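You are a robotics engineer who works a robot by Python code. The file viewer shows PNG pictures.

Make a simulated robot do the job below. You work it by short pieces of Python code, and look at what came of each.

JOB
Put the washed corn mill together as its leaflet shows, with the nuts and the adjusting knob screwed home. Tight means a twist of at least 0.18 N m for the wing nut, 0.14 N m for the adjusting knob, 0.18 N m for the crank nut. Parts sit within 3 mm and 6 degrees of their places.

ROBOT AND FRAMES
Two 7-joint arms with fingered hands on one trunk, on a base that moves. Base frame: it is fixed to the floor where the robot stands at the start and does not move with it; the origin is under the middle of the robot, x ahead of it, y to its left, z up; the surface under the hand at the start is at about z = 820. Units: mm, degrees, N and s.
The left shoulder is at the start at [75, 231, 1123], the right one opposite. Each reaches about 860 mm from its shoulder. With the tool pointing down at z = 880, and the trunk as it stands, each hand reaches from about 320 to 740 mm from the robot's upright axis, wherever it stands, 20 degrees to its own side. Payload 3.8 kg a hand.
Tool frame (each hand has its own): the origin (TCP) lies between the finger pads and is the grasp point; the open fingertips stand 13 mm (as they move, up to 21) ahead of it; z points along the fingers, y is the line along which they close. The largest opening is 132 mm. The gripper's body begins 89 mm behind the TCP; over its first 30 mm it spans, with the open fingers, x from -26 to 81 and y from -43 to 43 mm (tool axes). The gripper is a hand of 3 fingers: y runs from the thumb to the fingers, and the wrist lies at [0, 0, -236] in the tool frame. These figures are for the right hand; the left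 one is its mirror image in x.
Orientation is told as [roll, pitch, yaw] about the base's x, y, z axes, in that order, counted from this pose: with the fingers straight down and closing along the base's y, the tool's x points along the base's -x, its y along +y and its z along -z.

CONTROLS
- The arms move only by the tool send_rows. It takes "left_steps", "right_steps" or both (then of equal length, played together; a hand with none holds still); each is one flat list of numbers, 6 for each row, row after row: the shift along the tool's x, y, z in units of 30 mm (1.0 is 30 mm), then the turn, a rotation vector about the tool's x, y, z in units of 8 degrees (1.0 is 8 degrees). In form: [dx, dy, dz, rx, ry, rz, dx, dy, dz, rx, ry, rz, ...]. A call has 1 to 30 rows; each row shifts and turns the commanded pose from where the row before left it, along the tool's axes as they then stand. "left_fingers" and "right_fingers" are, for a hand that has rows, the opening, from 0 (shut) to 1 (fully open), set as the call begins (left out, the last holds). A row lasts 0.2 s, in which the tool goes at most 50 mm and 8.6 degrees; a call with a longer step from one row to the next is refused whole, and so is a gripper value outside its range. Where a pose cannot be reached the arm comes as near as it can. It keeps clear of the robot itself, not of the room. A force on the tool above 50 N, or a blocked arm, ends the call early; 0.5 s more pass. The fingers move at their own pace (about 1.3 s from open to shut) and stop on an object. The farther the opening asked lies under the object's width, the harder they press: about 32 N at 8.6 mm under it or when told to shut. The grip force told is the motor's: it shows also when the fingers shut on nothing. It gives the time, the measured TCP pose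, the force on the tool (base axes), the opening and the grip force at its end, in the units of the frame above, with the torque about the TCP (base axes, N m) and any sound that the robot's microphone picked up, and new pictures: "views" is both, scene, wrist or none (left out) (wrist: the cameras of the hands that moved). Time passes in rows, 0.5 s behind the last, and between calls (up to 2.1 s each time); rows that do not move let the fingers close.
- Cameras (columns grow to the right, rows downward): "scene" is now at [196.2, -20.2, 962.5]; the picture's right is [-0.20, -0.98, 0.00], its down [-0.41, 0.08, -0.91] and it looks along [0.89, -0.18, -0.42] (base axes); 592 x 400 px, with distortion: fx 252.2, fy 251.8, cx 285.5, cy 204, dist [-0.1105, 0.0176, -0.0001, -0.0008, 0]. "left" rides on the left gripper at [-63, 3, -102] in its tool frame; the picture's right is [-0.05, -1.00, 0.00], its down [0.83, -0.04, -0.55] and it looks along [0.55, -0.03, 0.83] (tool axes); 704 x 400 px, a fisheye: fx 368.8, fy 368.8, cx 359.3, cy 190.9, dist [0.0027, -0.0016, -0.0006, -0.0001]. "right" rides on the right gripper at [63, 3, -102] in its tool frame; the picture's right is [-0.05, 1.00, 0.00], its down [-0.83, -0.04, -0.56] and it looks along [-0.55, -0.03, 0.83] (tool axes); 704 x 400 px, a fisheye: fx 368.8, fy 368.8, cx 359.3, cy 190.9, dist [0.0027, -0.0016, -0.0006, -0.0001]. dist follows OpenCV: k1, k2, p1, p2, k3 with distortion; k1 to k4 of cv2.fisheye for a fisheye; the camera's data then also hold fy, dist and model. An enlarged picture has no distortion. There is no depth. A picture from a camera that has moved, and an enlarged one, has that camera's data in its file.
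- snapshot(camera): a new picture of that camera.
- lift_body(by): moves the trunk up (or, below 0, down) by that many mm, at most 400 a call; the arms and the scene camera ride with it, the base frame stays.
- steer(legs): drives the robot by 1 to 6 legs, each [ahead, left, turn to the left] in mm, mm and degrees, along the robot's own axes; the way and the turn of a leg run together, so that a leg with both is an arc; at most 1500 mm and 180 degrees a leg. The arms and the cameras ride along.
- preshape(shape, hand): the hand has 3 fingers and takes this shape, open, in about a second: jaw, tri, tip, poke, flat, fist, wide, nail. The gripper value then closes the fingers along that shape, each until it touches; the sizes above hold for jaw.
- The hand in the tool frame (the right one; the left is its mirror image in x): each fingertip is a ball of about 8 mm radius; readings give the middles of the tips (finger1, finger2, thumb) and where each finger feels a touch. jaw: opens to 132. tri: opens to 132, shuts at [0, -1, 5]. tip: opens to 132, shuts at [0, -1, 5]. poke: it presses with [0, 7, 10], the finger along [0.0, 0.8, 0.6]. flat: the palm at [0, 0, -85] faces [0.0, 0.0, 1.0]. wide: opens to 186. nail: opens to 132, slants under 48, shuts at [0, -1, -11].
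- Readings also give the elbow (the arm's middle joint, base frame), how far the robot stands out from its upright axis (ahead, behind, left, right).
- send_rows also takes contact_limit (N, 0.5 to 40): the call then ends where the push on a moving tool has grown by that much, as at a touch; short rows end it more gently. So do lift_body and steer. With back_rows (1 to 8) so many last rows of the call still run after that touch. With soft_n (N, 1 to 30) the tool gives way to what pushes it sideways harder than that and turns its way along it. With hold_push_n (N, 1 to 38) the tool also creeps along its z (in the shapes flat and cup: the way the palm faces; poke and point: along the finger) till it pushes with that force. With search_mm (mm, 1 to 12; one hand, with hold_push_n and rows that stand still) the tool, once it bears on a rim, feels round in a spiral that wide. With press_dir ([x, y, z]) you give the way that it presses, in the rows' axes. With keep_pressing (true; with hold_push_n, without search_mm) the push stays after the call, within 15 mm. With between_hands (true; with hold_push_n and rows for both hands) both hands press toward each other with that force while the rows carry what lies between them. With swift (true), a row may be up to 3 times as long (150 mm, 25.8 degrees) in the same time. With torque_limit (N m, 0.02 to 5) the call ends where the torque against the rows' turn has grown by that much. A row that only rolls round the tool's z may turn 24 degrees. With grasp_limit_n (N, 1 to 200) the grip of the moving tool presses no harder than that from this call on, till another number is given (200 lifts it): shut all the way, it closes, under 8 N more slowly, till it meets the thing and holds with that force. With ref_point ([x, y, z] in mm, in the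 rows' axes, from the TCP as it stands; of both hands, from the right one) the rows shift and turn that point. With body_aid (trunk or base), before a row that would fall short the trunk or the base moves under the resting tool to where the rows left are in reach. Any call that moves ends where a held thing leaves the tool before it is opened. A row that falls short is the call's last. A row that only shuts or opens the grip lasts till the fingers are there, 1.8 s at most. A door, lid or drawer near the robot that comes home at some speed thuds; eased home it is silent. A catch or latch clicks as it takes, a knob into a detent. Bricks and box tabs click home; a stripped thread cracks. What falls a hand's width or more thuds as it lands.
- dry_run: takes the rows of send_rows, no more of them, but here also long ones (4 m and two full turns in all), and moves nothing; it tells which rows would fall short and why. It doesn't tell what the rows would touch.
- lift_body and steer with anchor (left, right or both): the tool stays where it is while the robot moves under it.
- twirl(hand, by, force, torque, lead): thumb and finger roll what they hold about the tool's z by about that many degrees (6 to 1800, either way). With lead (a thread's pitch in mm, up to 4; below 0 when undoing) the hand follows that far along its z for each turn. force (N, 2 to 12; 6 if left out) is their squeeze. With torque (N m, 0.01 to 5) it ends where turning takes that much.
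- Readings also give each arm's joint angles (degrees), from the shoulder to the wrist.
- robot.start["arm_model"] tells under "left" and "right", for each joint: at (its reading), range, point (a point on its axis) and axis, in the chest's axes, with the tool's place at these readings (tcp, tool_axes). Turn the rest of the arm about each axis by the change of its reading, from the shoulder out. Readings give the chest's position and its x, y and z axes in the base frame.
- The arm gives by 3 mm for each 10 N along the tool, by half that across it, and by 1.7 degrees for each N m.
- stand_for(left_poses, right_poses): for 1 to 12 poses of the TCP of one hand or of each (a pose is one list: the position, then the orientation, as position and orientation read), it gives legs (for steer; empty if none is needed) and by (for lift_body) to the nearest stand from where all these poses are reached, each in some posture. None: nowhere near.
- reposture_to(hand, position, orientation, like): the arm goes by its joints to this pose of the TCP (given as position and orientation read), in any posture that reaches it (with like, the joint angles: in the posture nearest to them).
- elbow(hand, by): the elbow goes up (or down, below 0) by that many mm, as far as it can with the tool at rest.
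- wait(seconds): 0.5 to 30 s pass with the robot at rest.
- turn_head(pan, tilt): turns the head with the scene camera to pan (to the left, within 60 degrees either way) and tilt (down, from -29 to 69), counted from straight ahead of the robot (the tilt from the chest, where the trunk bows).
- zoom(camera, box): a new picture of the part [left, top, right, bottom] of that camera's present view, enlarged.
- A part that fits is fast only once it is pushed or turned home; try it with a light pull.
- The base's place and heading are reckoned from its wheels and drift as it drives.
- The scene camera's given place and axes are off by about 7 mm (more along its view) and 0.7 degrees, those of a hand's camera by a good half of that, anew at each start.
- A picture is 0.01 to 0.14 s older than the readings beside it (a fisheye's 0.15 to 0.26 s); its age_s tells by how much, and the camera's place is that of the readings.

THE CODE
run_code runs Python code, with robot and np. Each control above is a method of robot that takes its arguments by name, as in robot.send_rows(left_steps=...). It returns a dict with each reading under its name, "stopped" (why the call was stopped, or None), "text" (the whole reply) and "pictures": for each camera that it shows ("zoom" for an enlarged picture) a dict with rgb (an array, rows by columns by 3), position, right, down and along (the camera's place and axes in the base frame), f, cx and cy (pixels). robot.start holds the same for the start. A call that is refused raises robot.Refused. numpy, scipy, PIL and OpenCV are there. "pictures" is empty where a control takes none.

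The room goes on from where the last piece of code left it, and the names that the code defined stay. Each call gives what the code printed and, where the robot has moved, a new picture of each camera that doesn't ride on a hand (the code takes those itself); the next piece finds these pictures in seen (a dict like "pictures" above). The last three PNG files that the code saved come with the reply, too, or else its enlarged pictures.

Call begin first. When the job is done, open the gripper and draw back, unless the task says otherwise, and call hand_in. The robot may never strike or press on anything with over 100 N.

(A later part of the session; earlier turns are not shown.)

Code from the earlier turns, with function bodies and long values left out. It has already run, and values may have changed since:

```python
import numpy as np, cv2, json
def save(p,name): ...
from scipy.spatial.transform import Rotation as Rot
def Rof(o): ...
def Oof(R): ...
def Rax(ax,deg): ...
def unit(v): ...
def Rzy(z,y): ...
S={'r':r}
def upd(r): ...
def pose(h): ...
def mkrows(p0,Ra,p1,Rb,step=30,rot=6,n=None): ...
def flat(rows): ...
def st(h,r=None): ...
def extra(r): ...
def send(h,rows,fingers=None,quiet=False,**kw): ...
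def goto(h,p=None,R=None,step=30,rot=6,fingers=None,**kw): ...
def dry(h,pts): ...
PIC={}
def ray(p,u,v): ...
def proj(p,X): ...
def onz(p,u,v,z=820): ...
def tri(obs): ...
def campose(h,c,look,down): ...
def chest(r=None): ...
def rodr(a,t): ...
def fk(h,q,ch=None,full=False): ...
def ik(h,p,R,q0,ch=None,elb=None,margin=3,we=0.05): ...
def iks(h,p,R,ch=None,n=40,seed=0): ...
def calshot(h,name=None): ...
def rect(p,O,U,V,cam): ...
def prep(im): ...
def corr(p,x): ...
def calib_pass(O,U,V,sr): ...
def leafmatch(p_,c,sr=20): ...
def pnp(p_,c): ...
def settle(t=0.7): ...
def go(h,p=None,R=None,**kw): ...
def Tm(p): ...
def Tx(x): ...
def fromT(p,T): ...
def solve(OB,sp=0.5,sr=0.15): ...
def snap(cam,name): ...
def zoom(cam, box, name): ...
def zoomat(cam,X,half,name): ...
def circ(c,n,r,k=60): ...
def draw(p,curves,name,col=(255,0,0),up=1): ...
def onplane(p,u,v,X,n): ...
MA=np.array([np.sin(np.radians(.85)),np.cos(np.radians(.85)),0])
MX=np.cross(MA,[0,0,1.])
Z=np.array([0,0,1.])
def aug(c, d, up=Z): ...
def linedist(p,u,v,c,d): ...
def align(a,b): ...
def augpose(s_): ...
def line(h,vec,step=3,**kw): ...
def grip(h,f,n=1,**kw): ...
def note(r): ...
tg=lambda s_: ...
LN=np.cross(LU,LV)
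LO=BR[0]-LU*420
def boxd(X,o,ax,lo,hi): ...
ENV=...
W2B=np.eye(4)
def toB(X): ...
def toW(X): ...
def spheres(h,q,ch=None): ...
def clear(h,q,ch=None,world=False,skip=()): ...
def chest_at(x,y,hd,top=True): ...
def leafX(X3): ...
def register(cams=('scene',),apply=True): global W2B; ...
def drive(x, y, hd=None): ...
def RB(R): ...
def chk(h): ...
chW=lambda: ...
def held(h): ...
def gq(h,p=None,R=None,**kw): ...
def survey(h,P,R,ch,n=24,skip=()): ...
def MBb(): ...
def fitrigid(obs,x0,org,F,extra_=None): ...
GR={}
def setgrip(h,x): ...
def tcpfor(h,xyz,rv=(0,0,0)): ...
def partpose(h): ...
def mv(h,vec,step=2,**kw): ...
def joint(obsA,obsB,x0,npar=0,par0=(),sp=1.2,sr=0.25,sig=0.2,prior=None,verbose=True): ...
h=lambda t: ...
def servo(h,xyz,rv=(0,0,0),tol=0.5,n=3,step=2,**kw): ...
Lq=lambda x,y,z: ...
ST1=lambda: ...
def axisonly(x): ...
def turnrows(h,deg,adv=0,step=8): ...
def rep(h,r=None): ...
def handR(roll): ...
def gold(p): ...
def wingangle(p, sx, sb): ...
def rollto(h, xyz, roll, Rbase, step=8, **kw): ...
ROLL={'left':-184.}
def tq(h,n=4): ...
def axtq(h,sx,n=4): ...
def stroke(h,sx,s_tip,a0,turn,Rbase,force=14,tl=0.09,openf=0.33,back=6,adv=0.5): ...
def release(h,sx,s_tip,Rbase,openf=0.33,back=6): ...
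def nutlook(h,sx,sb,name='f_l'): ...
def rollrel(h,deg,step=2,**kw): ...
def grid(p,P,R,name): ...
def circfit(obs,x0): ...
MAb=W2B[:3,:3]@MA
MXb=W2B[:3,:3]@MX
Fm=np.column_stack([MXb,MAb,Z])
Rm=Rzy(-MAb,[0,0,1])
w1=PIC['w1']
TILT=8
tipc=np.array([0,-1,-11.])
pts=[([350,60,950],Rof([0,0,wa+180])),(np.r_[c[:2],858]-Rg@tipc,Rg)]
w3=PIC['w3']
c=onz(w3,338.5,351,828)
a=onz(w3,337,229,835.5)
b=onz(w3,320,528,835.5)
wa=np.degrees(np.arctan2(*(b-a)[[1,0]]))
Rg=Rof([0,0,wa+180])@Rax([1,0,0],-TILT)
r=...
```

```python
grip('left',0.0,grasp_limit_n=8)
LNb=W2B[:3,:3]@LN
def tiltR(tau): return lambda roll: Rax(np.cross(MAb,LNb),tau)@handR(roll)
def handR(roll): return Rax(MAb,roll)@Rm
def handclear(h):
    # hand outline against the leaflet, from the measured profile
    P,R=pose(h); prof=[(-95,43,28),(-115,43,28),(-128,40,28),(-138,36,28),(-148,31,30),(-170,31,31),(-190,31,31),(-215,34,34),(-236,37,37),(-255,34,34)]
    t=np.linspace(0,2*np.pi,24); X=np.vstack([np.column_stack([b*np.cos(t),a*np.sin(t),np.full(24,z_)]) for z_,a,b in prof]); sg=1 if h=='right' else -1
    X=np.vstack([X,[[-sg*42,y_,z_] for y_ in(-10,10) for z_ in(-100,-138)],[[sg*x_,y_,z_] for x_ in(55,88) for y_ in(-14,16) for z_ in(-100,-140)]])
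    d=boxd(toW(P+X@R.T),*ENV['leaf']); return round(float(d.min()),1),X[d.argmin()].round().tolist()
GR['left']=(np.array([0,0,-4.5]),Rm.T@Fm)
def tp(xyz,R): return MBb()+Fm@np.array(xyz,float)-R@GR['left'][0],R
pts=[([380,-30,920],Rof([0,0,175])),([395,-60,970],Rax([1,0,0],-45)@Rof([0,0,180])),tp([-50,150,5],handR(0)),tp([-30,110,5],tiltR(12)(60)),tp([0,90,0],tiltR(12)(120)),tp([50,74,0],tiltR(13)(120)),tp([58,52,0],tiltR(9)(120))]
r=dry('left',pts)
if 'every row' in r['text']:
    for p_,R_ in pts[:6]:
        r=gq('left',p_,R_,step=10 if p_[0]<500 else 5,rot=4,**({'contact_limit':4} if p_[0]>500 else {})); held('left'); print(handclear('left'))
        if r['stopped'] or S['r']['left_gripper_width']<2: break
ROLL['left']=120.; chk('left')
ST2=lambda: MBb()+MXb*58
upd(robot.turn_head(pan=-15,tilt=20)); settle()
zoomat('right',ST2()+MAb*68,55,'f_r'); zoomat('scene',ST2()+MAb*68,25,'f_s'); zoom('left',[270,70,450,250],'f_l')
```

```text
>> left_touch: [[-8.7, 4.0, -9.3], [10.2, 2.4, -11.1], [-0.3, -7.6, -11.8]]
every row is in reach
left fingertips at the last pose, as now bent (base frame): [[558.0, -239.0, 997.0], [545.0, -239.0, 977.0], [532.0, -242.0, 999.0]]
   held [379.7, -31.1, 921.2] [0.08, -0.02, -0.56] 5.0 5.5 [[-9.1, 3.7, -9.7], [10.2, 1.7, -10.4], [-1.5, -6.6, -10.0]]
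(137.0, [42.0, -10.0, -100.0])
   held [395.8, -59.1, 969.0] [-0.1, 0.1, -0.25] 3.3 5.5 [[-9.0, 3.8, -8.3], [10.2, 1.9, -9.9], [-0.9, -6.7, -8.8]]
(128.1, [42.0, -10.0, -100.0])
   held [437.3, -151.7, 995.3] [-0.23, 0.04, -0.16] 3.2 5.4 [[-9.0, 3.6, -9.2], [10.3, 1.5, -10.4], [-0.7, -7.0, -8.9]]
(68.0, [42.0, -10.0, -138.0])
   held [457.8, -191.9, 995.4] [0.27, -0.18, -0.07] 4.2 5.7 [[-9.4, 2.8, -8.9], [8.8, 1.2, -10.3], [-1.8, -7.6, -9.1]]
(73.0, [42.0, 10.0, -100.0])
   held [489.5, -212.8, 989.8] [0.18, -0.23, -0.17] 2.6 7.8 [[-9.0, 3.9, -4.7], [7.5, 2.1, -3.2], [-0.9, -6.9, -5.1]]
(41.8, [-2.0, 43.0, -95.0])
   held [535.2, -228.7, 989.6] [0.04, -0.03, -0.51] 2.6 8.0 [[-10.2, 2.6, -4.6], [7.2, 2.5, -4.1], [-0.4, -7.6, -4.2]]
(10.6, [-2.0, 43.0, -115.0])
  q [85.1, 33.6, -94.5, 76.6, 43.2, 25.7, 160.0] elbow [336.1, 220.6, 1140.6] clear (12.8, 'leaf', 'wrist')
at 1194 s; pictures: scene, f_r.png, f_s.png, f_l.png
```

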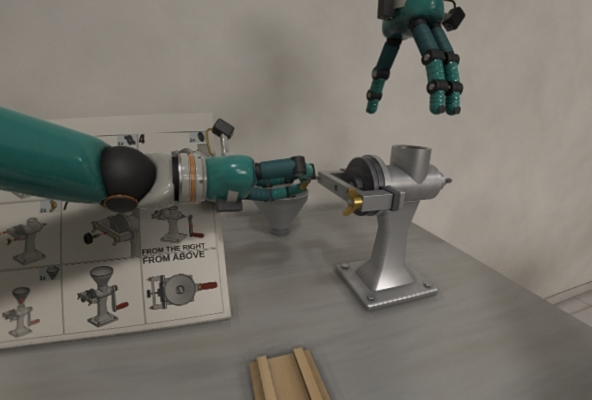

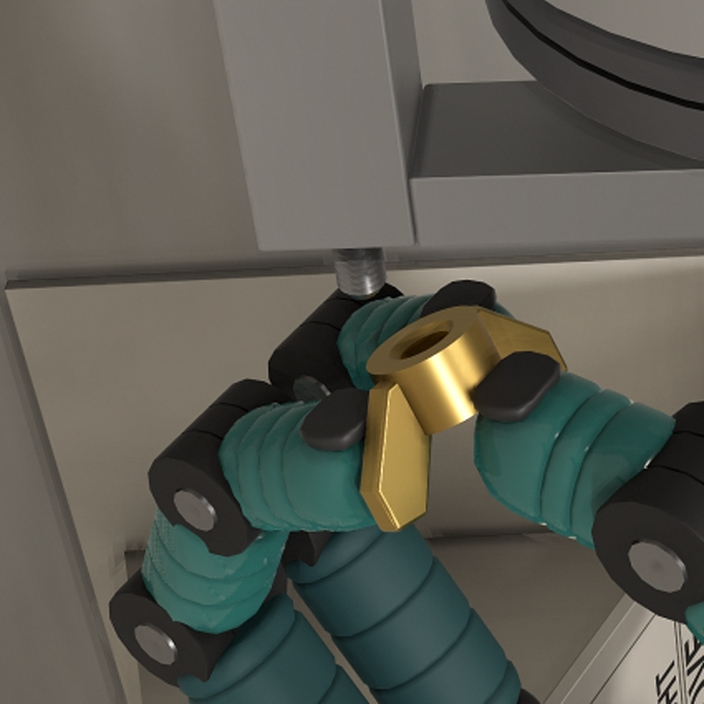

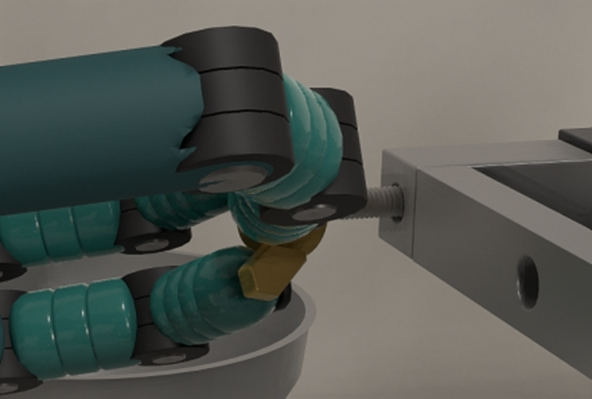

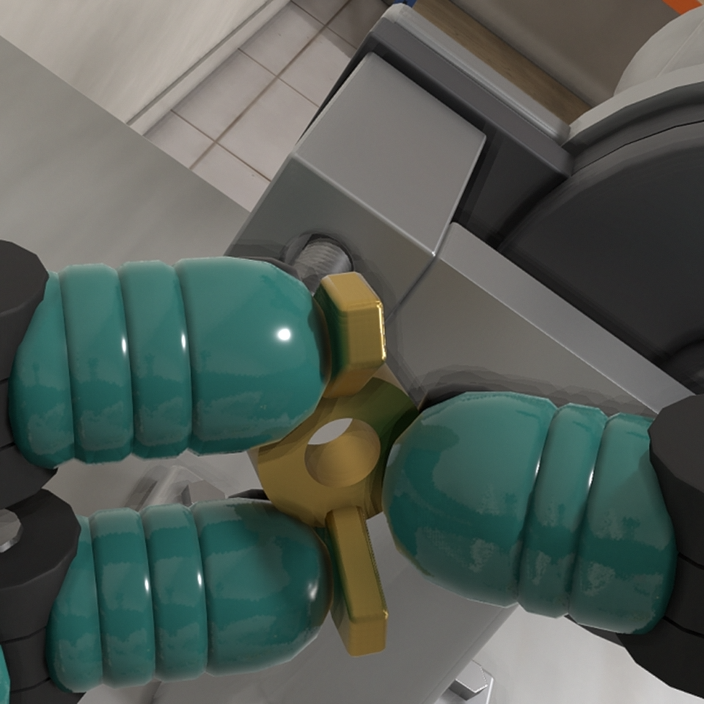

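```python
fr,fs,fl=PIC['f_r'],PIC['f_s'],PIC['f_l']
oa=[(fr,[58,60,0],361.5,290),(fr,('s',3,58,0),335,258),(fr,('s',3,58,0),384,258),(fs,('s',3,58,0),385,187),(fs,('s',3,58,0),385,218),(fl,('s',3,58,0),306,245),(fl,('s',3,58,0),345,268),
    (fr,[67,47,8.5],259,249),(fr,[49,47,8.5],415,245),(fs,[67,47,8.5],382,151),(fl,[67,47,8.5],293,153),(fl,[49,47,8.5],436,256)]
ob=[(fr,[0,0,0],423,341)]+[(fr,('c',0,7.5),u,v) for u,v in[(367,368),(478,313),(440,307),(430,360)]]+[(fr,('c',8.4,7.5),455,426),(fr,[-14.5,15.8,0],396,523)]
ob+=[(fl,[0,8.4,0],343,453),(fl,[-14.5,15.8,0],367,330),(fl,[14.5,15.8,0],366,636),(fl,('c',8.4,7.5),259,480),(fs,[14.5,15.8,0],251,284)]
R0_=Rax(np.cross([0,1,0],Fm.T@LNb),25)@Rax([0,1,0],125)
xb=joint(oa,ob,np.r_[50,68,0,Rot.from_matrix(R0_).as_rotvec(degrees=True)],0,[],prior=None)
setgrip('left',xb); print('nut axis in tool',GR['left'][1][:,1],'wing',GR['left'][1][:,0])
```

```text
pose [ 51.5   68.57  -0.15 -14.08 121.31  29.33] sd [0.16 0.25 0.24 0.78 0.64 1.24] par []
res [0.35 0.56 0.17 0.16 0.25 0.45 0.83 0.17 0.52 0.29 0.16 0.33 0.19 0.16
 0.14 0.26 0.09 0.31 0.45 0.25 0.38 0.05 0.16 0.22]
cams [[ 0.09  0.19  0.14  0.11 -0.11 -0.26]
 [-0.31 -0.61 -0.39  0.14  0.04  0.2 ]
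 [-0.19  0.68  0.87 -0.06  0.17  0.05]]
in tool [-2.29  1.98  1.38]
nut axis in tool [-0.05 -0.23 -0.97] wing [ 1.   -0.06 -0.04]
at 1194 s; pictures: none, as the robot has not moved
```

```python
GRn=GR['left']; GR['left']=(GRn[0],Rm.T@Fm)
rollto('left',[10,85,0],120,tiltR(13),step=4); settle(); held('left')
for a in(60,0,-60):
    rollto('left',[10,85,0],a,tiltR(13),step=4); settle(); held('left'); print(handclear('left'))
chk('left'); zoom('left',[270,70,450,250],'f_l0')
rollto('left',[48,72,0],-60,tiltR(13.5),contact_limit=4); settle(); held('left'); print(handclear('left'))
zoomat('right',ST2()+MAb*68,55,'f_r'); zoomat('scene',ST2()+MAb*68,25,'f_s'); zoom('left',[270,70,450,250],'f_l')
```

```text
held [495.4, -211.1, 989.6] [-0.23, -0.42, -0.67] 2.6 7.8 [[-9.4, 3.0, -4.9], [6.4, 2.7, -3.9], [-0.4, -7.5, -4.7]]
   held [497.6, -211.8, 987.9] [0.25, 0.06, -0.08] 2.6 7.7 [[-9.5, 3.3, -3.7], [7.0, 1.9, -4.5], [-1.0, -7.6, -3.7]]
(37.4, [42.0, 10.0, -100.0])
   held [498.0, -208.6, 988.4] [-0.04, -0.06, -0.31] 2.6 8.0 [[-8.6, 3.1, -4.0], [6.9, 1.6, -3.9], [-1.1, -9.2, -3.7]]
(36.5, [42.0, -10.0, -100.0])
   held [499.7, -211.1, 991.4] [0.18, -0.03, -0.39] 1.4 8.0 [[-9.1, 3.0, -3.2], [7.0, 0.8, -3.8], [-0.9, -7.8, -4.1]]
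(35.2, [-2.0, -43.0, -95.0])
  q [63.5, 35.7, -64.1, 88.0, -32.1, 18.0, 35.1] elbow [291.5, 269.2, 1051.9] clear (44.1, 'leaf', 'wrist')
   held [537.4, -224.8, 993.1] [-0.02, -0.52, -0.21] 1.4 7.9 [[-8.4, 3.0, -3.8], [7.6, 2.1, -3.4], [-0.7, -7.8, -4.0]]
(8.5, [-2.0, -43.0, -115.0])
at 1212 s; pictures: scene, f_r.png, f_s.png, f_l.png
```

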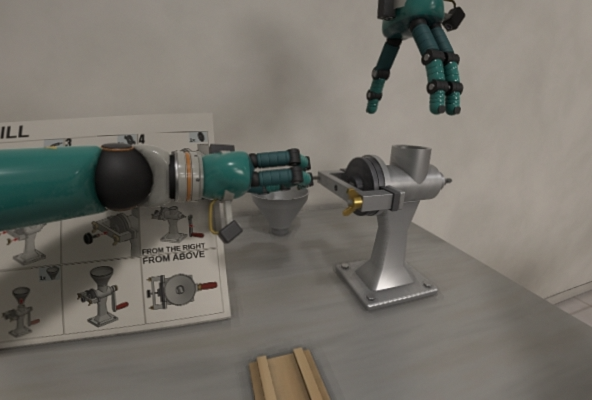

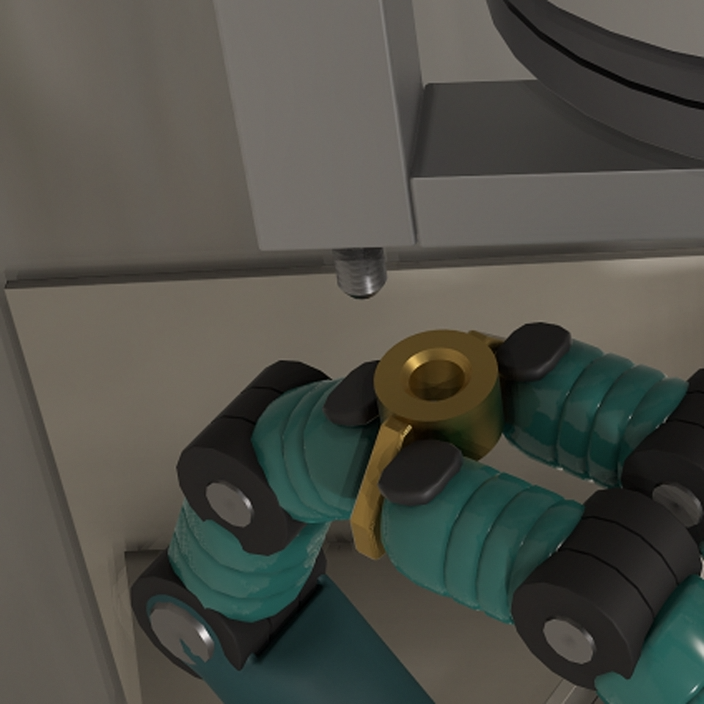

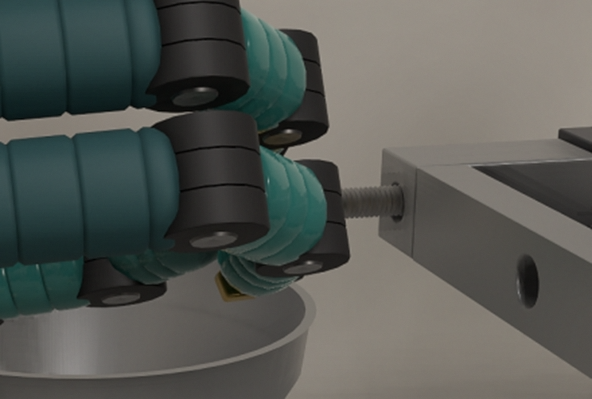

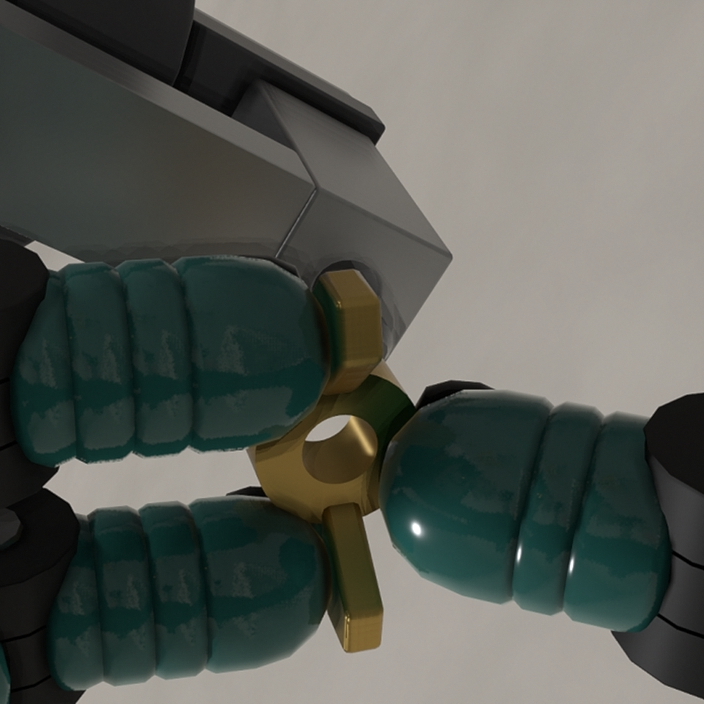

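```python
fr,fs,fl=PIC['f_r'],PIC['f_s'],PIC['f_l']
oa=[(fr,[58,60,0],361.5,290),(fr,('s',3,58,0),336,258),(fr,('s',3,58,0),385,258),(fs,('s',3,58,0),385,186),(fs,('s',3,58,0),385,217),
    (fr,[67,47,8.5],259,249),(fr,[49,47,8.5],415,245),(fs,[67,47,8.5],382,150),(fl,[67,47,-8.5],452,257),(fl,[49,47,-8.5],316,188)]
ob=[(fr,[0,0,0],436.5,376)]+[(fr,('c',0,7.5),u,v) for u,v in[(374.5,382),(498.5,371),(440,330),(436,421)]]+[(fr,('c',8.4,7.5),480,451),(fr,[14.5,15.8,0],369,553)]
ob+=[(fl,[0,8.4,0],340,449),(fl,[-14.5,15.8,0],362,329),(fl,[14.5,15.8,0],364,634),(fl,('c',8.4,7.5),256,478),(fs,[-14.5,15.8,0],222,288)]
xb=joint(oa,ob,[50,70,0,0,-62,0],0,[])
setgrip('left',axisonly(xb)); print('nut axis in tool',GR['left'][1][:,1],axisonly(xb))
def clearat(P,R,h='left'):
    r0=S['r']; S['r']=dict(r0); S['r'][h+'_position']=list(P); S['r'][h+'_orientation']=list(Oof(R)); c=handclear(h); S['r']=r0; return c
for xyz in([52,68,0],[55,65,0],[58,63,0],[58,60,0],[58,52,0]): print(xyz,clearat(*tcpfor('left',xyz)),np.degrees(np.arcsin(-tcpfor('left',xyz)[1][:,2]@LNb)))
print(np.degrees(np.arcsin(-pose('left')[1][:,2]@LNb)), (toW(pose('left')[0])-LO)@LN,LN,LO)
```

```text
pose [ 49.99  71.4    3.16  -3.1  -57.84   1.24] sd [0.17 0.24 0.25 0.99 0.61 0.66] par []
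res [0.38 0.61 0.21 0.15 0.25 0.14 0.58 0.26 0.16 0.3  0.14 0.24 0.01 0.03
 0.14 0.67 1.09 0.1  0.14 0.06 0.08 0.15]
cams [[-0.01  0.36  0.27  0.12 -0.09 -0.13]
 [ 0.05 -0.57 -0.1   0.14  0.01  0.1 ]
 [-0.31  0.38  0.36 -0.03 -0.12 -0.08]]
in tool [0.29 1.26 1.75]
nut axis in tool [-0.04 -0.27 -0.96] [49.99 71.4   3.16 -3.18  0.   -0.39]
[52, 68, 0] (11.0, [-2.0, -43.0, -115.0]) 13.999964016082231
[55, 65, 0] (11.7, [-2.0, -43.0, -115.0]) 13.999964016082231
[58, 63, 0] (9.4, [-2.0, -40.0, -128.0]) 13.999964016082231
[58, 60, 0] (10.0, [-2.0, -40.0, -128.0]) 13.999964016082231
[58, 52, 0] (14.9, [-2.0, -40.0, -128.0]) 13.999964016082231
12.10060706958716 25.350768615808153 [-0.87 -0.01  0.49] [461.82 321.07 823.72]
at 1212 s; pictures: none, as the robot has not moved
```

```python
servo('left',[55,66,0],n=1,step=1.5,contact_limit=3)
servo('left',[58,64,0],n=1,step=0.7,contact_limit=3); held('left')
zoomat('right',ST2()+MAb*62,45,'f_r'); zoomat('scene',ST2()+MAb*68,25,'f_s'); zoom('left',[270,70,450,250],'f_l')
```

```text
part [54.98 66.23 -0.94 -0.32  0.09 -0.04] F [-0.2, -0.08, -0.29]
part [57.91 64.07  0.34  0.17 -0.05 -0.07] F [-0.06, -0.11, -0.26]
   held [545.2, -232.2, 990.4] [-0.06, -0.11, -0.26] 1.4 8.6 [[-9.0, 2.4, -4.2], [7.0, 2.4, -3.6], [-0.9, -7.4, -4.6]]
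at 1217 s; pictures: scene, f_r.png, f_s.png, f_l.png
```

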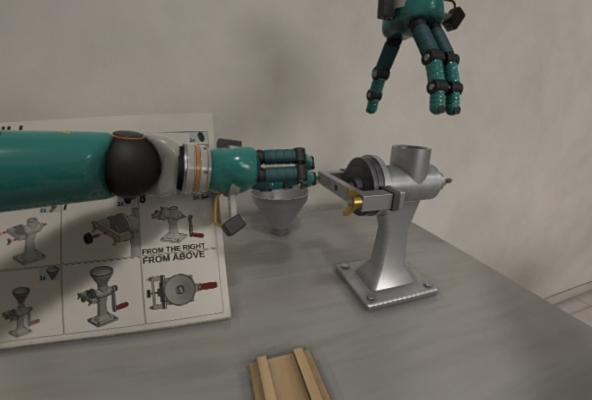

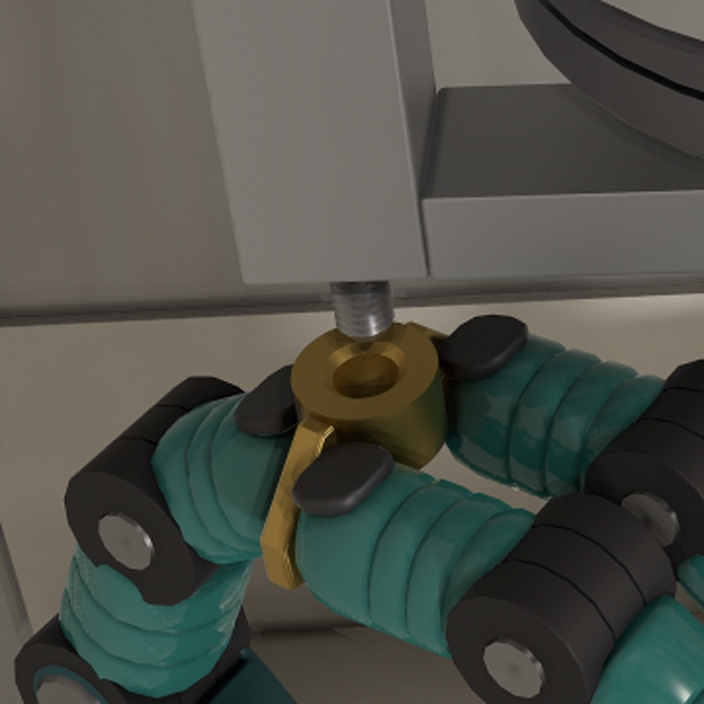

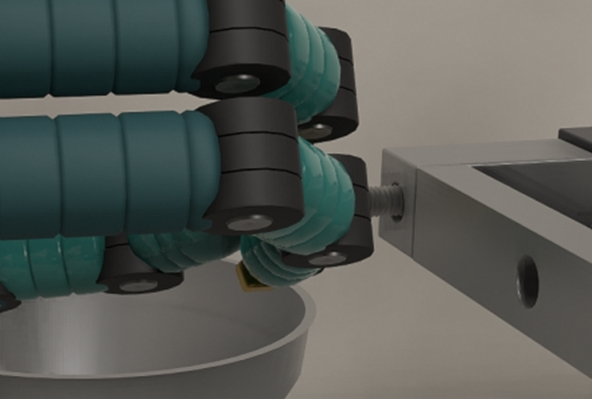

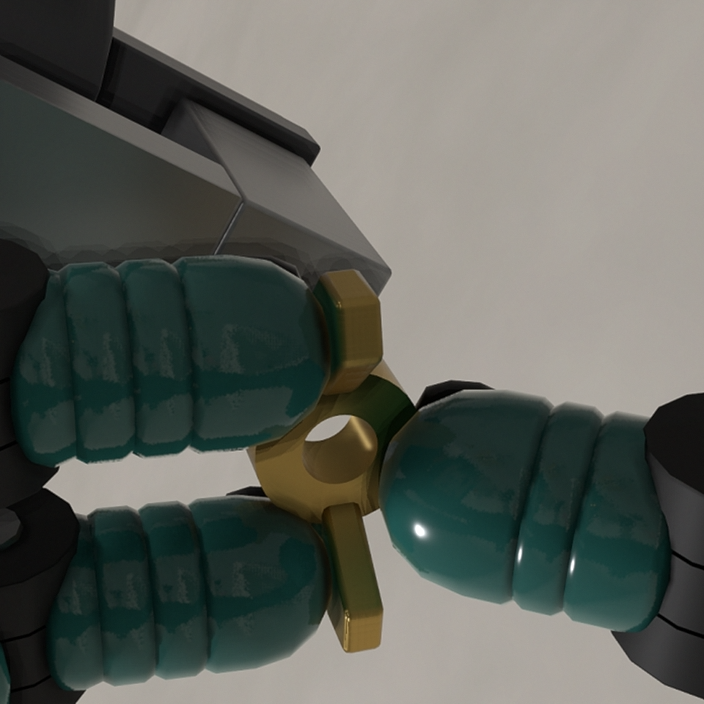

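```python
r=mv('left',-MAb*8,step=0.6,contact_limit=2.5); held('left')
zoom('left',[270,70,450,250],'f_l0')
if not r['stopped']: r=mv('left',-MAb*6,step=0.5,contact_limit=3); held('left')
zoomat('right',ST2()+MAb*62,45,'f_r'); zoom('left',[270,70,450,250],'f_l')
```

```text
left done F [0.3, 0.7, -1.1] -> [0.39, 0.13, -0.52] T [-0.01, 0.01, -0.03] w 1.4 g 8.2 part [56.99 58.45 -0.56  0.21 -0.06  0.01]
   held [544.2, -237.8, 989.5] [0.39, 0.13, -0.52] 1.4 8.2 [[-8.8, 2.8, -4.6], [6.3, 1.2, -3.9], [-0.7, -8.0, -4.4]]
   left done F [0.1, 1.3, -1.0] -> [0.12, -0.71, -0.8] T [0.0, -0.01, 0.02] w 1.5 g 7.9 part [57.19 51.15 -0.26  0.22  0.04  0.01]
   held [544.3, -245.1, 989.8] [0.12, -0.71, -0.8] 1.5 7.9 [[-8.8, 2.9, -4.2], [6.9, 1.7, -3.3], [-1.0, -8.0, -3.1]]
at 1224 s; pictures: scene, f_l0.png, f_r.png, f_l.png
```

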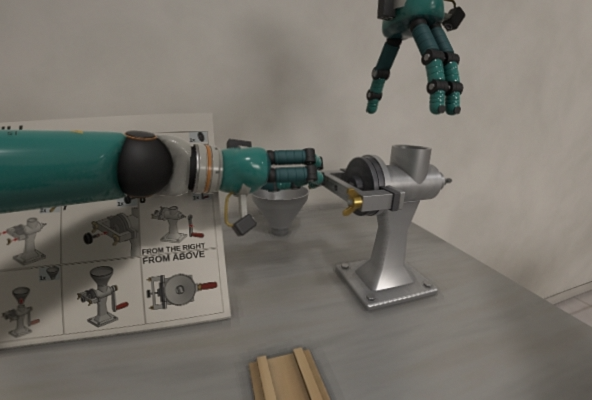

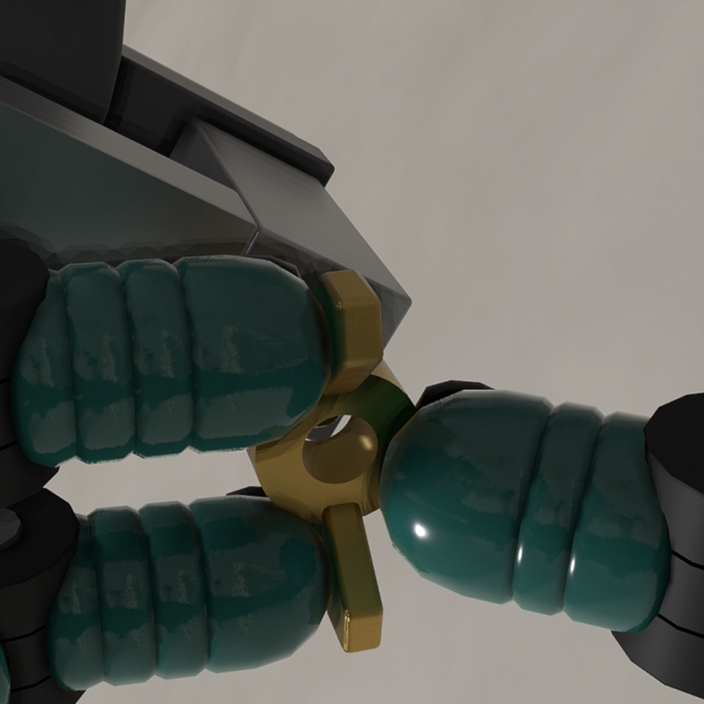

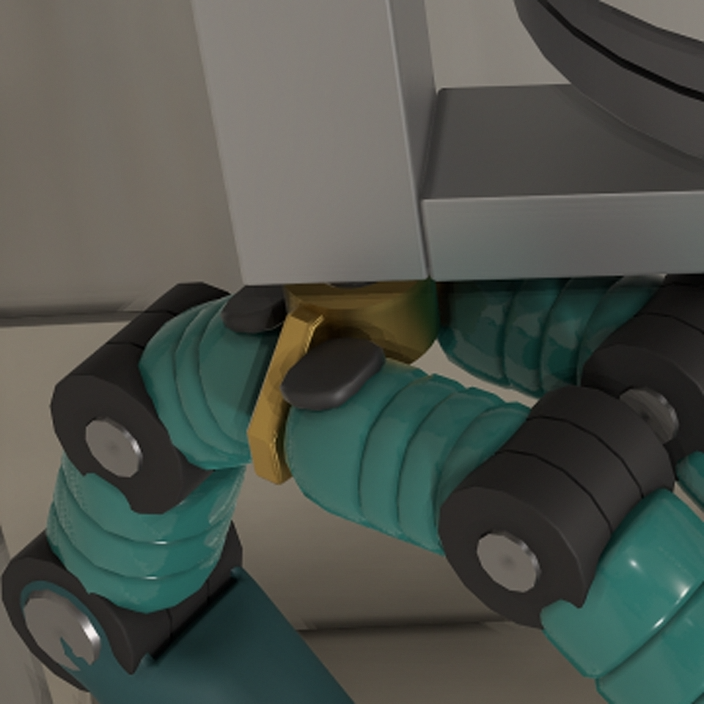

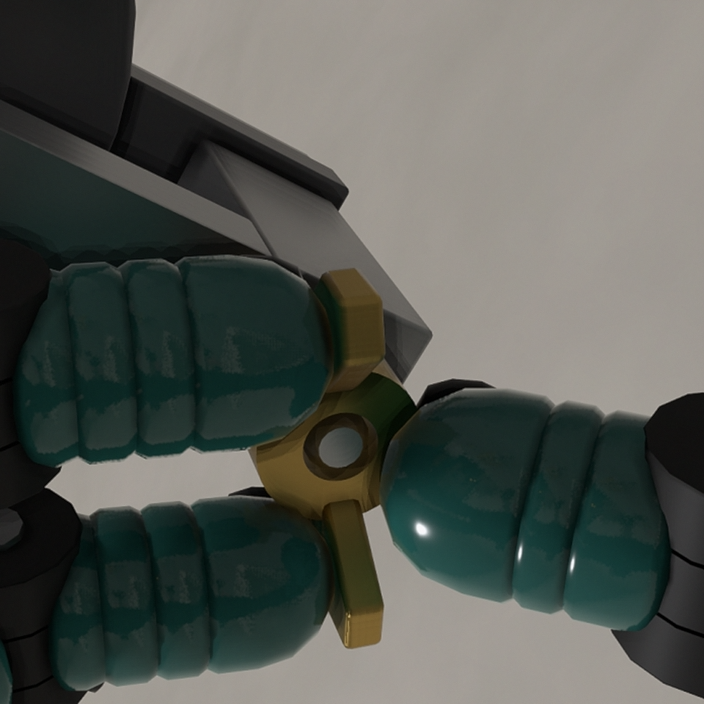

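```python
for a in(45,30,0,-30,-45): print(a,clearat(*tcpfor('left',[58,51.5,0],(0,a,0))))
P,R=pose('left'); pd=[float(x) for x in R.T@-MAb]
r=upd(robot.send_rows(left_steps=[0.]*6*6,hold_push_n=2.5,press_dir=pd)); rep('left')
r=upd(robot.send_rows(left_steps=flat(turnrows('left',-30,step=3)),contact_limit=6)); settle(); rep('left')
r=upd(robot.send_rows(left_steps=flat(turnrows('left',60,step=3)+[[0]*6]*2),hold_push_n=3,press_dir=pd,torque_limit=0.2)); rep('left'); print(handclear('left')); chk('left')
zoomat('right',ST2()+MAb*62,45,'f_r'); zoom('left',[270,70,450,250],'f_l')
```

```text
45 (7.2, [13.0, -32.0, -138.0])
30 (10.9, [13.0, -32.0, -138.0])
0 (15.3, [-2.0, -40.0, -128.0])
-30 (2.6, [-88.0, -14.0, -140.0])
-45 (4.4, [-55.0, -14.0, -140.0])
  pos [57.2  51.05 -0.16] tilt [-0.1  0.3] F [-0.33, 2.21, -2.64] T [-0.02, 0.01, 0.03] w 1.5 g 7.9 j7 [-32.3, 20.5, 37.0] 
  pos [57.04 50.55  0.64] tilt [0.1 0.2] F [-3.69, 4.75, -2.62] T [-0.04, -0.21, 0.05] w 2.5 g 8.3 j7 [-20.5, 29.1, 61.2] 
  pos [57.7  51.07 -0.7 ] tilt [-0.1 -0.1] F [-1.09, 2.73, -5.24] T [-0.01, 0.02, 0.01] w 2.7 g 8.5 j7 [-43.1, 21.6, 6.3] 
(3.1, [-88.0, -14.0, -140.0])
  q [59.9, 22.9, -53.7, 74.4, -43.1, 21.6, 6.3] elbow [286.2, 208.6, 1012.2] clear (11.2, 'leaf', 'wrist')
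at 1234 s; pictures: scene, f_r.png, f_l.png
```

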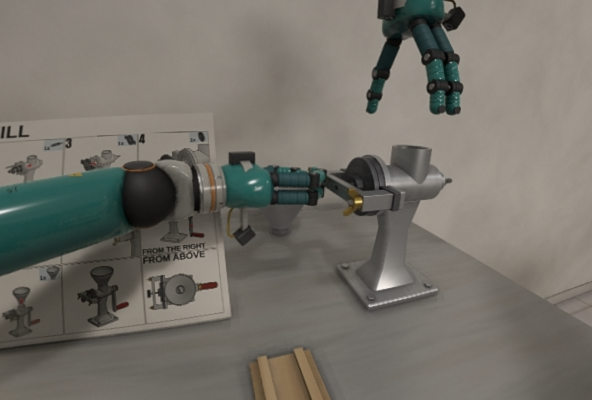

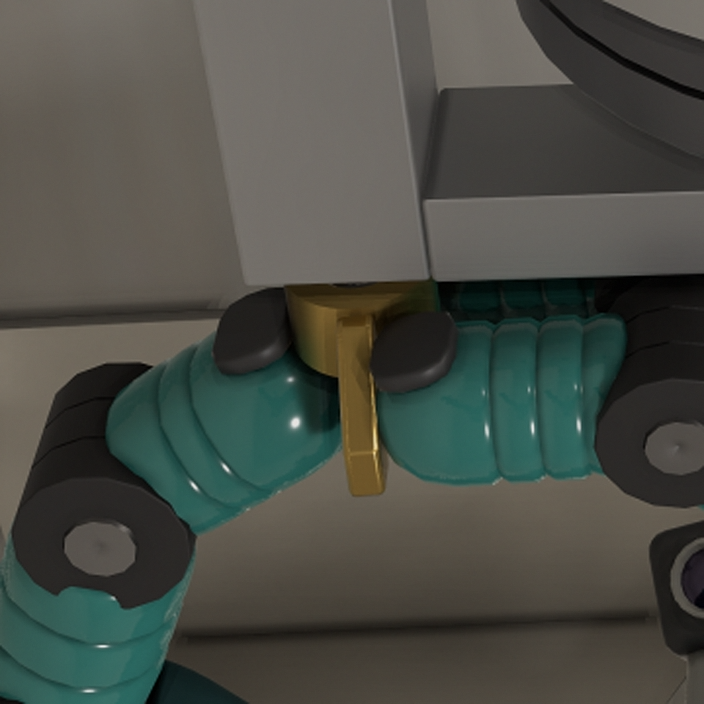

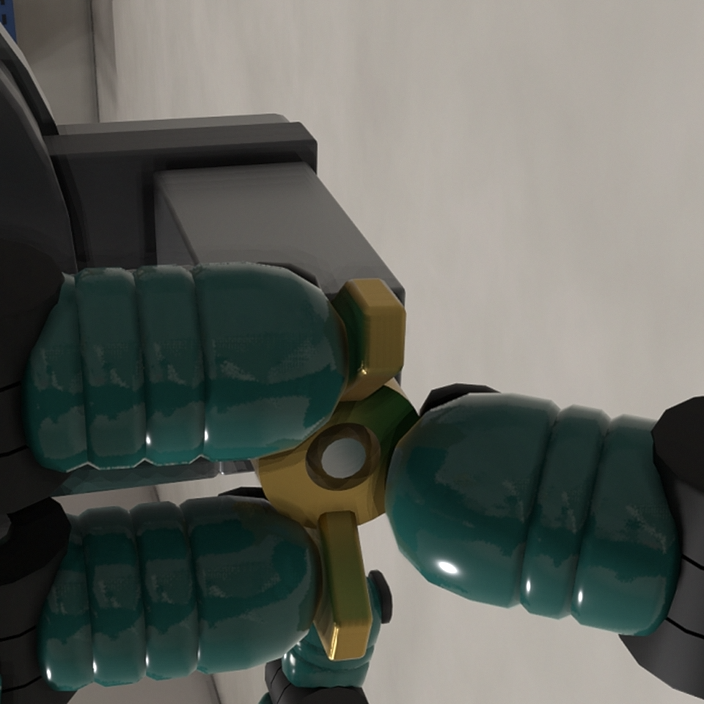

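```python
mv('left',MAb*1.0,step=0.5)
grip('left',0.27); settle()
GR['left']=(np.array([0,0,-4.5]),Rm.T@Fm); ROLL['left']=-85.
gq('left',*tp([58,68,3],tiltR(20)(-80)),step=2,rot=1.5,contact_limit=6); print(handclear('left')); ROLL['left']=-80.
rollto('left',[50,78,5],-60,tiltR(20),contact_limit=6); settle(); print(handclear('left'))
rollto('left',[10,95,5],20,tiltR(15)); settle(); print(handclear('left'))
upd(robot.preshape(shape='tip',hand='left')); grip('left',0.33); settle()
GR['left']=(np.array([0,0,4.7]),Rm.T@Fm)
for tau in(14,16,18):
    for s_ in(59,65): print(tau,s_,[clearat(*tp([58,s_,0],tiltR(tau)(a)))[0] for a in range(130,-101,-20)])
print(list(range(130,-101,-20)))
zoomat('right',ST2()+MAb*62,45,'f_r'); zoomat('scene',ST2()+MAb*58,25,'f_s')
```

```text
left done F [0.1, 0.5, -4.6] -> [-0.76, 1.05, -4.74] T [0.04, 0.02, -0.01] w 2.7 g 8.4 part [ 57.69  51.07  -0.7    0.03 -29.93  -0.01]
(23.4, [-9.0, -41.0, -115.0])
(20.2, [-2.0, -43.0, -115.0])
(40.9, [42.0, -10.0, -100.0])
14 59 [8.3, 8.4, 10.7, 11.5, 7.1, 7.8, 7.0, 11.0, 10.8, 8.4, 8.3, 0.0]
14 65 [8.0, 8.0, 10.2, 11.3, 7.0, 7.6, 6.8, 10.9, 10.1, 8.0, 7.9, 0.0]
16 59 [13.1, 13.1, 15.4, 16.6, 12.3, 13.0, 12.2, 16.2, 15.5, 13.1, 13.0, 0.8]
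16 65 [10.0, 10.2, 12.7, 16.5, 12.2, 12.8, 12.0, 16.0, 12.7, 10.2, 10.1, 0.6]
18 59 [17.3, 17.5, 20.0, 21.8, 17.5, 18.2, 17.4, 21.3, 20.0, 17.5, 17.4, 6.1]
18 65 [13.2, 13.3, 16.1, 20.7, 17.4, 18.0, 17.2, 20.8, 16.2, 13.3, 13.2, 6.0]
[130, 110, 90, 70, 50, 30, 10, -10, -30, -50, -70, -90]
at 1250 s; pictures: scene, f_r.png, f_s.png
```

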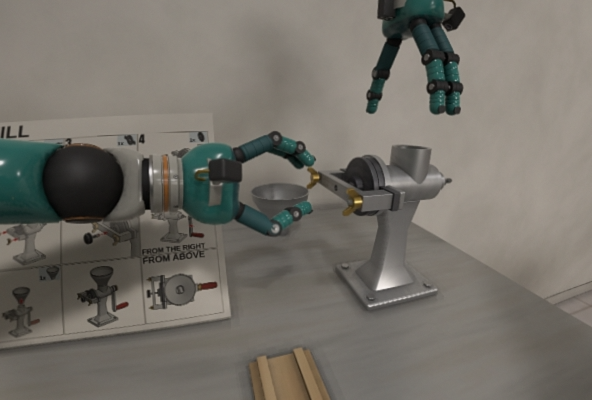

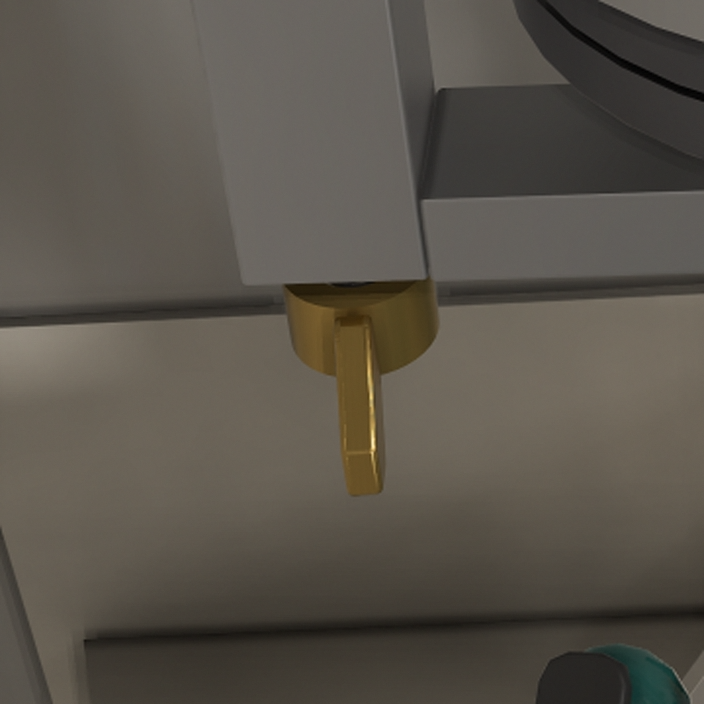

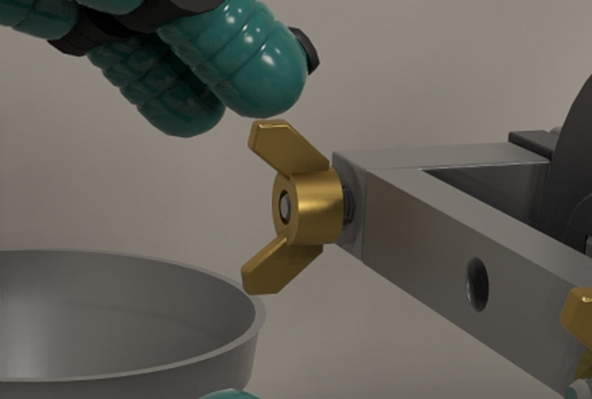

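```python
TB=tiltR(14.5)
def stroke2(s_tip,a0,a1,force=12,tl=0.12,adv=0.5):
    h='left'; sx=58
    r=rollto(h,[sx,s_tip+8,0],a0,TB,contact_limit=8); settle(0.5)
    if r['stopped']: print('blocked on the way back'); rep(h); return None
    grip(h,0.17); r=rollto(h,[sx,s_tip,0],a0,TB,contact_limit=6); settle(0.5)
    grip(h,0.0,grasp_limit_n=force); settle(0.5); rep(h)
    r=rollto(h,[sx,s_tip-adv,0],a1,TB,step=6,torque_limit=tl); t,F_=axtq(h,sx,2); rep(h); print('   roll',a0,'->',ROLL[h],'torque',round(t,3),'stopped',bool(r['stopped']),handclear(h))
    return r
def release2(s_tip):
    grip('left',0.17); settle(0.5); rollto('left',[58,s_tip+8,0],ROLL['left'],TB); grip('left',0.29); settle(0.5)
def look2(sb):
    p_=zoomat('left',MBb()+Fm@[58,60,0],80,'f_l'); w=wingangle(p_,58,sb); a=w[1] if w[1]<=128 else w[1]-180; print('   wings',w,a); return float(a)
grip('left',0.29)
rollto('left',[30,80,3],60,TB); settle(); rollto('left',[58,71,0],80,TB,contact_limit=5); settle(); print(handclear('left')); a=look2(51.5)
r=stroke2(62.5,a,-68,adv=1.2)
zoom('left',[270,70,450,250],'f_l0')
if r is not None: release2(62); a=look2(51)
zoomat('scene',ST2()+MAb*58,25,'f_s')
```

```text
(8.9, [13.0, 38.0, -115.0])
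   wings (np.float32(0.6290342), np.float64(86.0), -1.5, 0) 86.0
   >> left_touch: [[-8.3, 5.0, 6.6], [12.2, 3.0, 4.0], [-1.3, -6.6, 6.2]]
  pos [56.96 62.31 -1.68] tilt [-12.3   7.1] F [-0.07, -0.39, -0.1] T [-0.02, -0.02, -0.02] w 6.9 g 8.9 j7 [36.0, 23.1, 131.0] 
  pos [56.17 62.4   2.63] tilt [-12.5   6.9] F [-3.6, 2.54, 1.04] T [-0.04, 0.03, 0.05] w 2.2 g 12.3 j7 [-26.8, 21.0, 23.3] 
   roll 86.0 -> -68.0 torque 0.016 stopped False (11.7, [-2.0, -40.0, -128.0])
   wings (np.float32(0.6586786), np.float64(126.0), 0, 0) 126.0
at 1272 s; pictures: scene, f_l0.png, f_l.png, f_s.png
```

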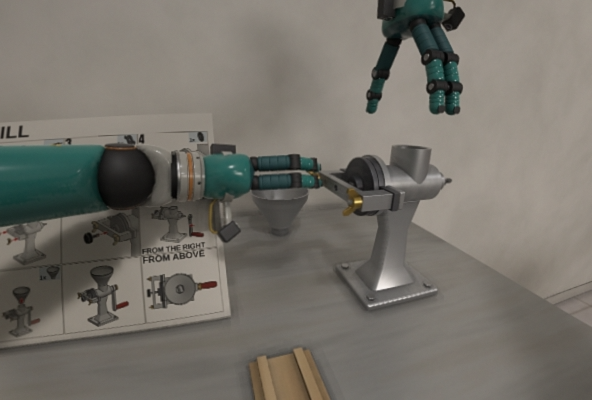

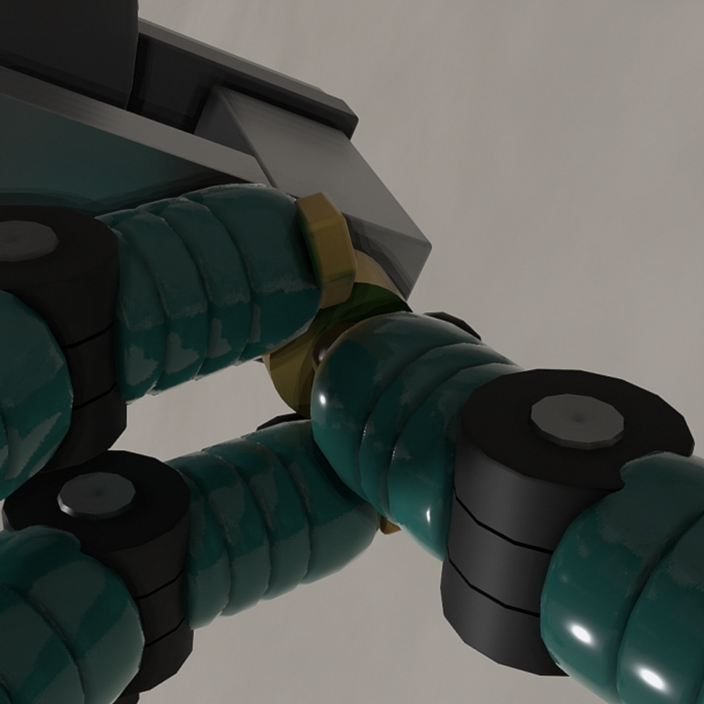

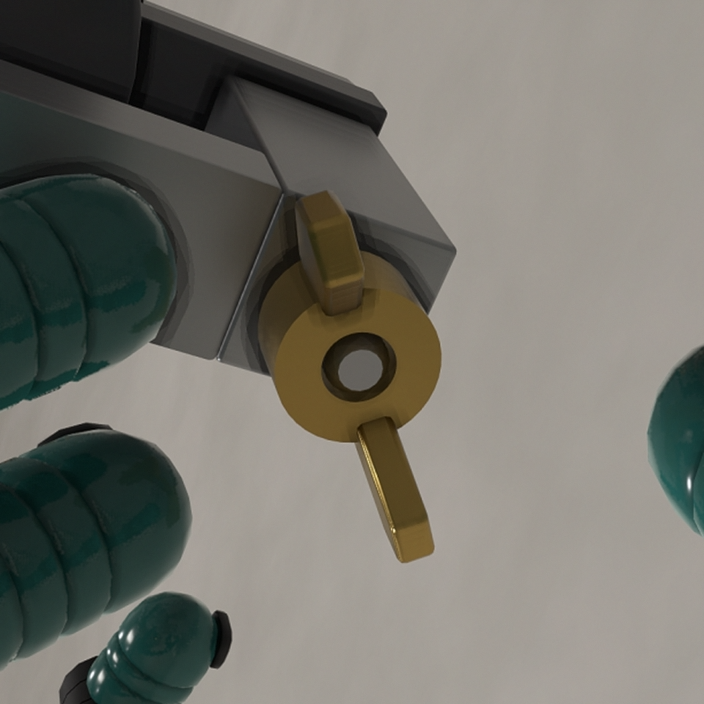

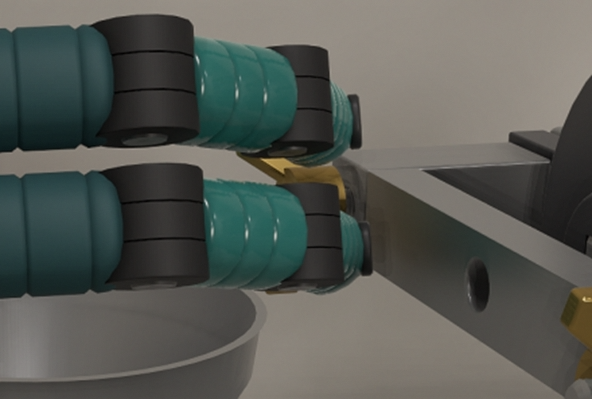

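```python
def look2(sb):
    p_=zoomat('left',MBb()+Fm@[58,60,0],80,'f_l'); w=wingangle(p_,58,sb); a=w[1] if w[1]<=140 else w[1]-180; print('   wings',w,a); return float(a)
s_tip=61.5
for k in range(3):
    r=stroke2(s_tip,min(a,122),-72,adv=1.0)
    if r is None or r['stopped']: break
    release2(s_tip); s_tip-=0.5; a=look2(s_tip-10.5)
rollto('left',[58,70,0],20,TB,contact_limit=8); settle()
zoomat('scene',ST2()+MAb*58,25,'f_s'); zoomat('right',ST2()+MAb*62,45,'f_r')
```

```text
>> left_touch: [[-12.5, 1.1, 3.9], [8.9, 1.6, 4.5], [0.8, -9.2, 6.3]]
  pos [58.86 62.24 -0.09] tilt [-12.3   7.2] F [0.09, 0.83, -0.28] T [-0.02, 0.07, -0.04] w 5.6 g 9.6 j7 [48.7, 26.5, 159.7] 
  pos [55.55 61.68  1.75] tilt [-12.1   6.7] F [-7.94, 2.46, 4.51] T [-0.08, 0.04, -0.01] w 0.7 g 12.0 j7 [-27.7, 22.3, 19.0] 
   roll 122 -> -72.0 torque 0.021 stopped False (11.1, [-2.0, -40.0, -128.0])
   wings (np.float32(0.65722334), np.float64(114.0), 0, 0) 114.0
   >> left_touch: [[-12.2, 2.3, 2.3], [8.8, 3.1, 6.2], [0.6, -9.1, 5.9]]
  pos [57.61 60.92  0.52] tilt [-12.7   7. ] F [-0.54, 0.7, 1.42] T [-0.04, 0.05, -0.03] w 7.1 g 11.9 j7 [46.7, 24.8, 152.3] 
  pos [54.68 61.07  2.75] tilt [-12.3   6.7] F [-6.5, 2.45, 2.08] T [-0.06, 0.08, 0.03] w 3.4 g 12.0 j7 [-27.8, 21.9, 19.4] 
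   roll 114.0 -> -72.0 torque 0.055 stopped False (12.8, [-2.0, -40.0, -128.0])
   wings (np.float32(0.6518769), np.float64(118.0), 0, 0) 118.0
   >> left_touch: [[-11.1, 1.6, 2.9], [10.5, 2.0, 3.8], [0.7, -7.8, 5.4]]
  pos [57.3  61.02 -0.36] tilt [-12.6   6.8] F [0.07, 0.54, -0.41] T [-0.03, -0.01, -0.05] w 6.8 g 12.4 j7 [47.6, 25.6, 155.3] 
  pos [54.69 60.18  1.72] tilt [-12.4   7. ] F [-5.28, 1.13, 3.17] T [-0.08, 0.05, 0.07] w 3.1 g 11.8 j7 [-28.4, 21.2, 20.3] 
   roll 118.0 -> -72.0 torque 0.03 stopped False (12.8, [-2.0, -40.0, -128.0])
   >> left_touch: [[-6.9, 17.3, 13.0], -, -]
   wings (np.float32(0.61915666), np.float64(120.0), 0, -1.5) 120.0
at 1349 s; pictures: scene, f_l.png, f_s.png, f_r.png
```

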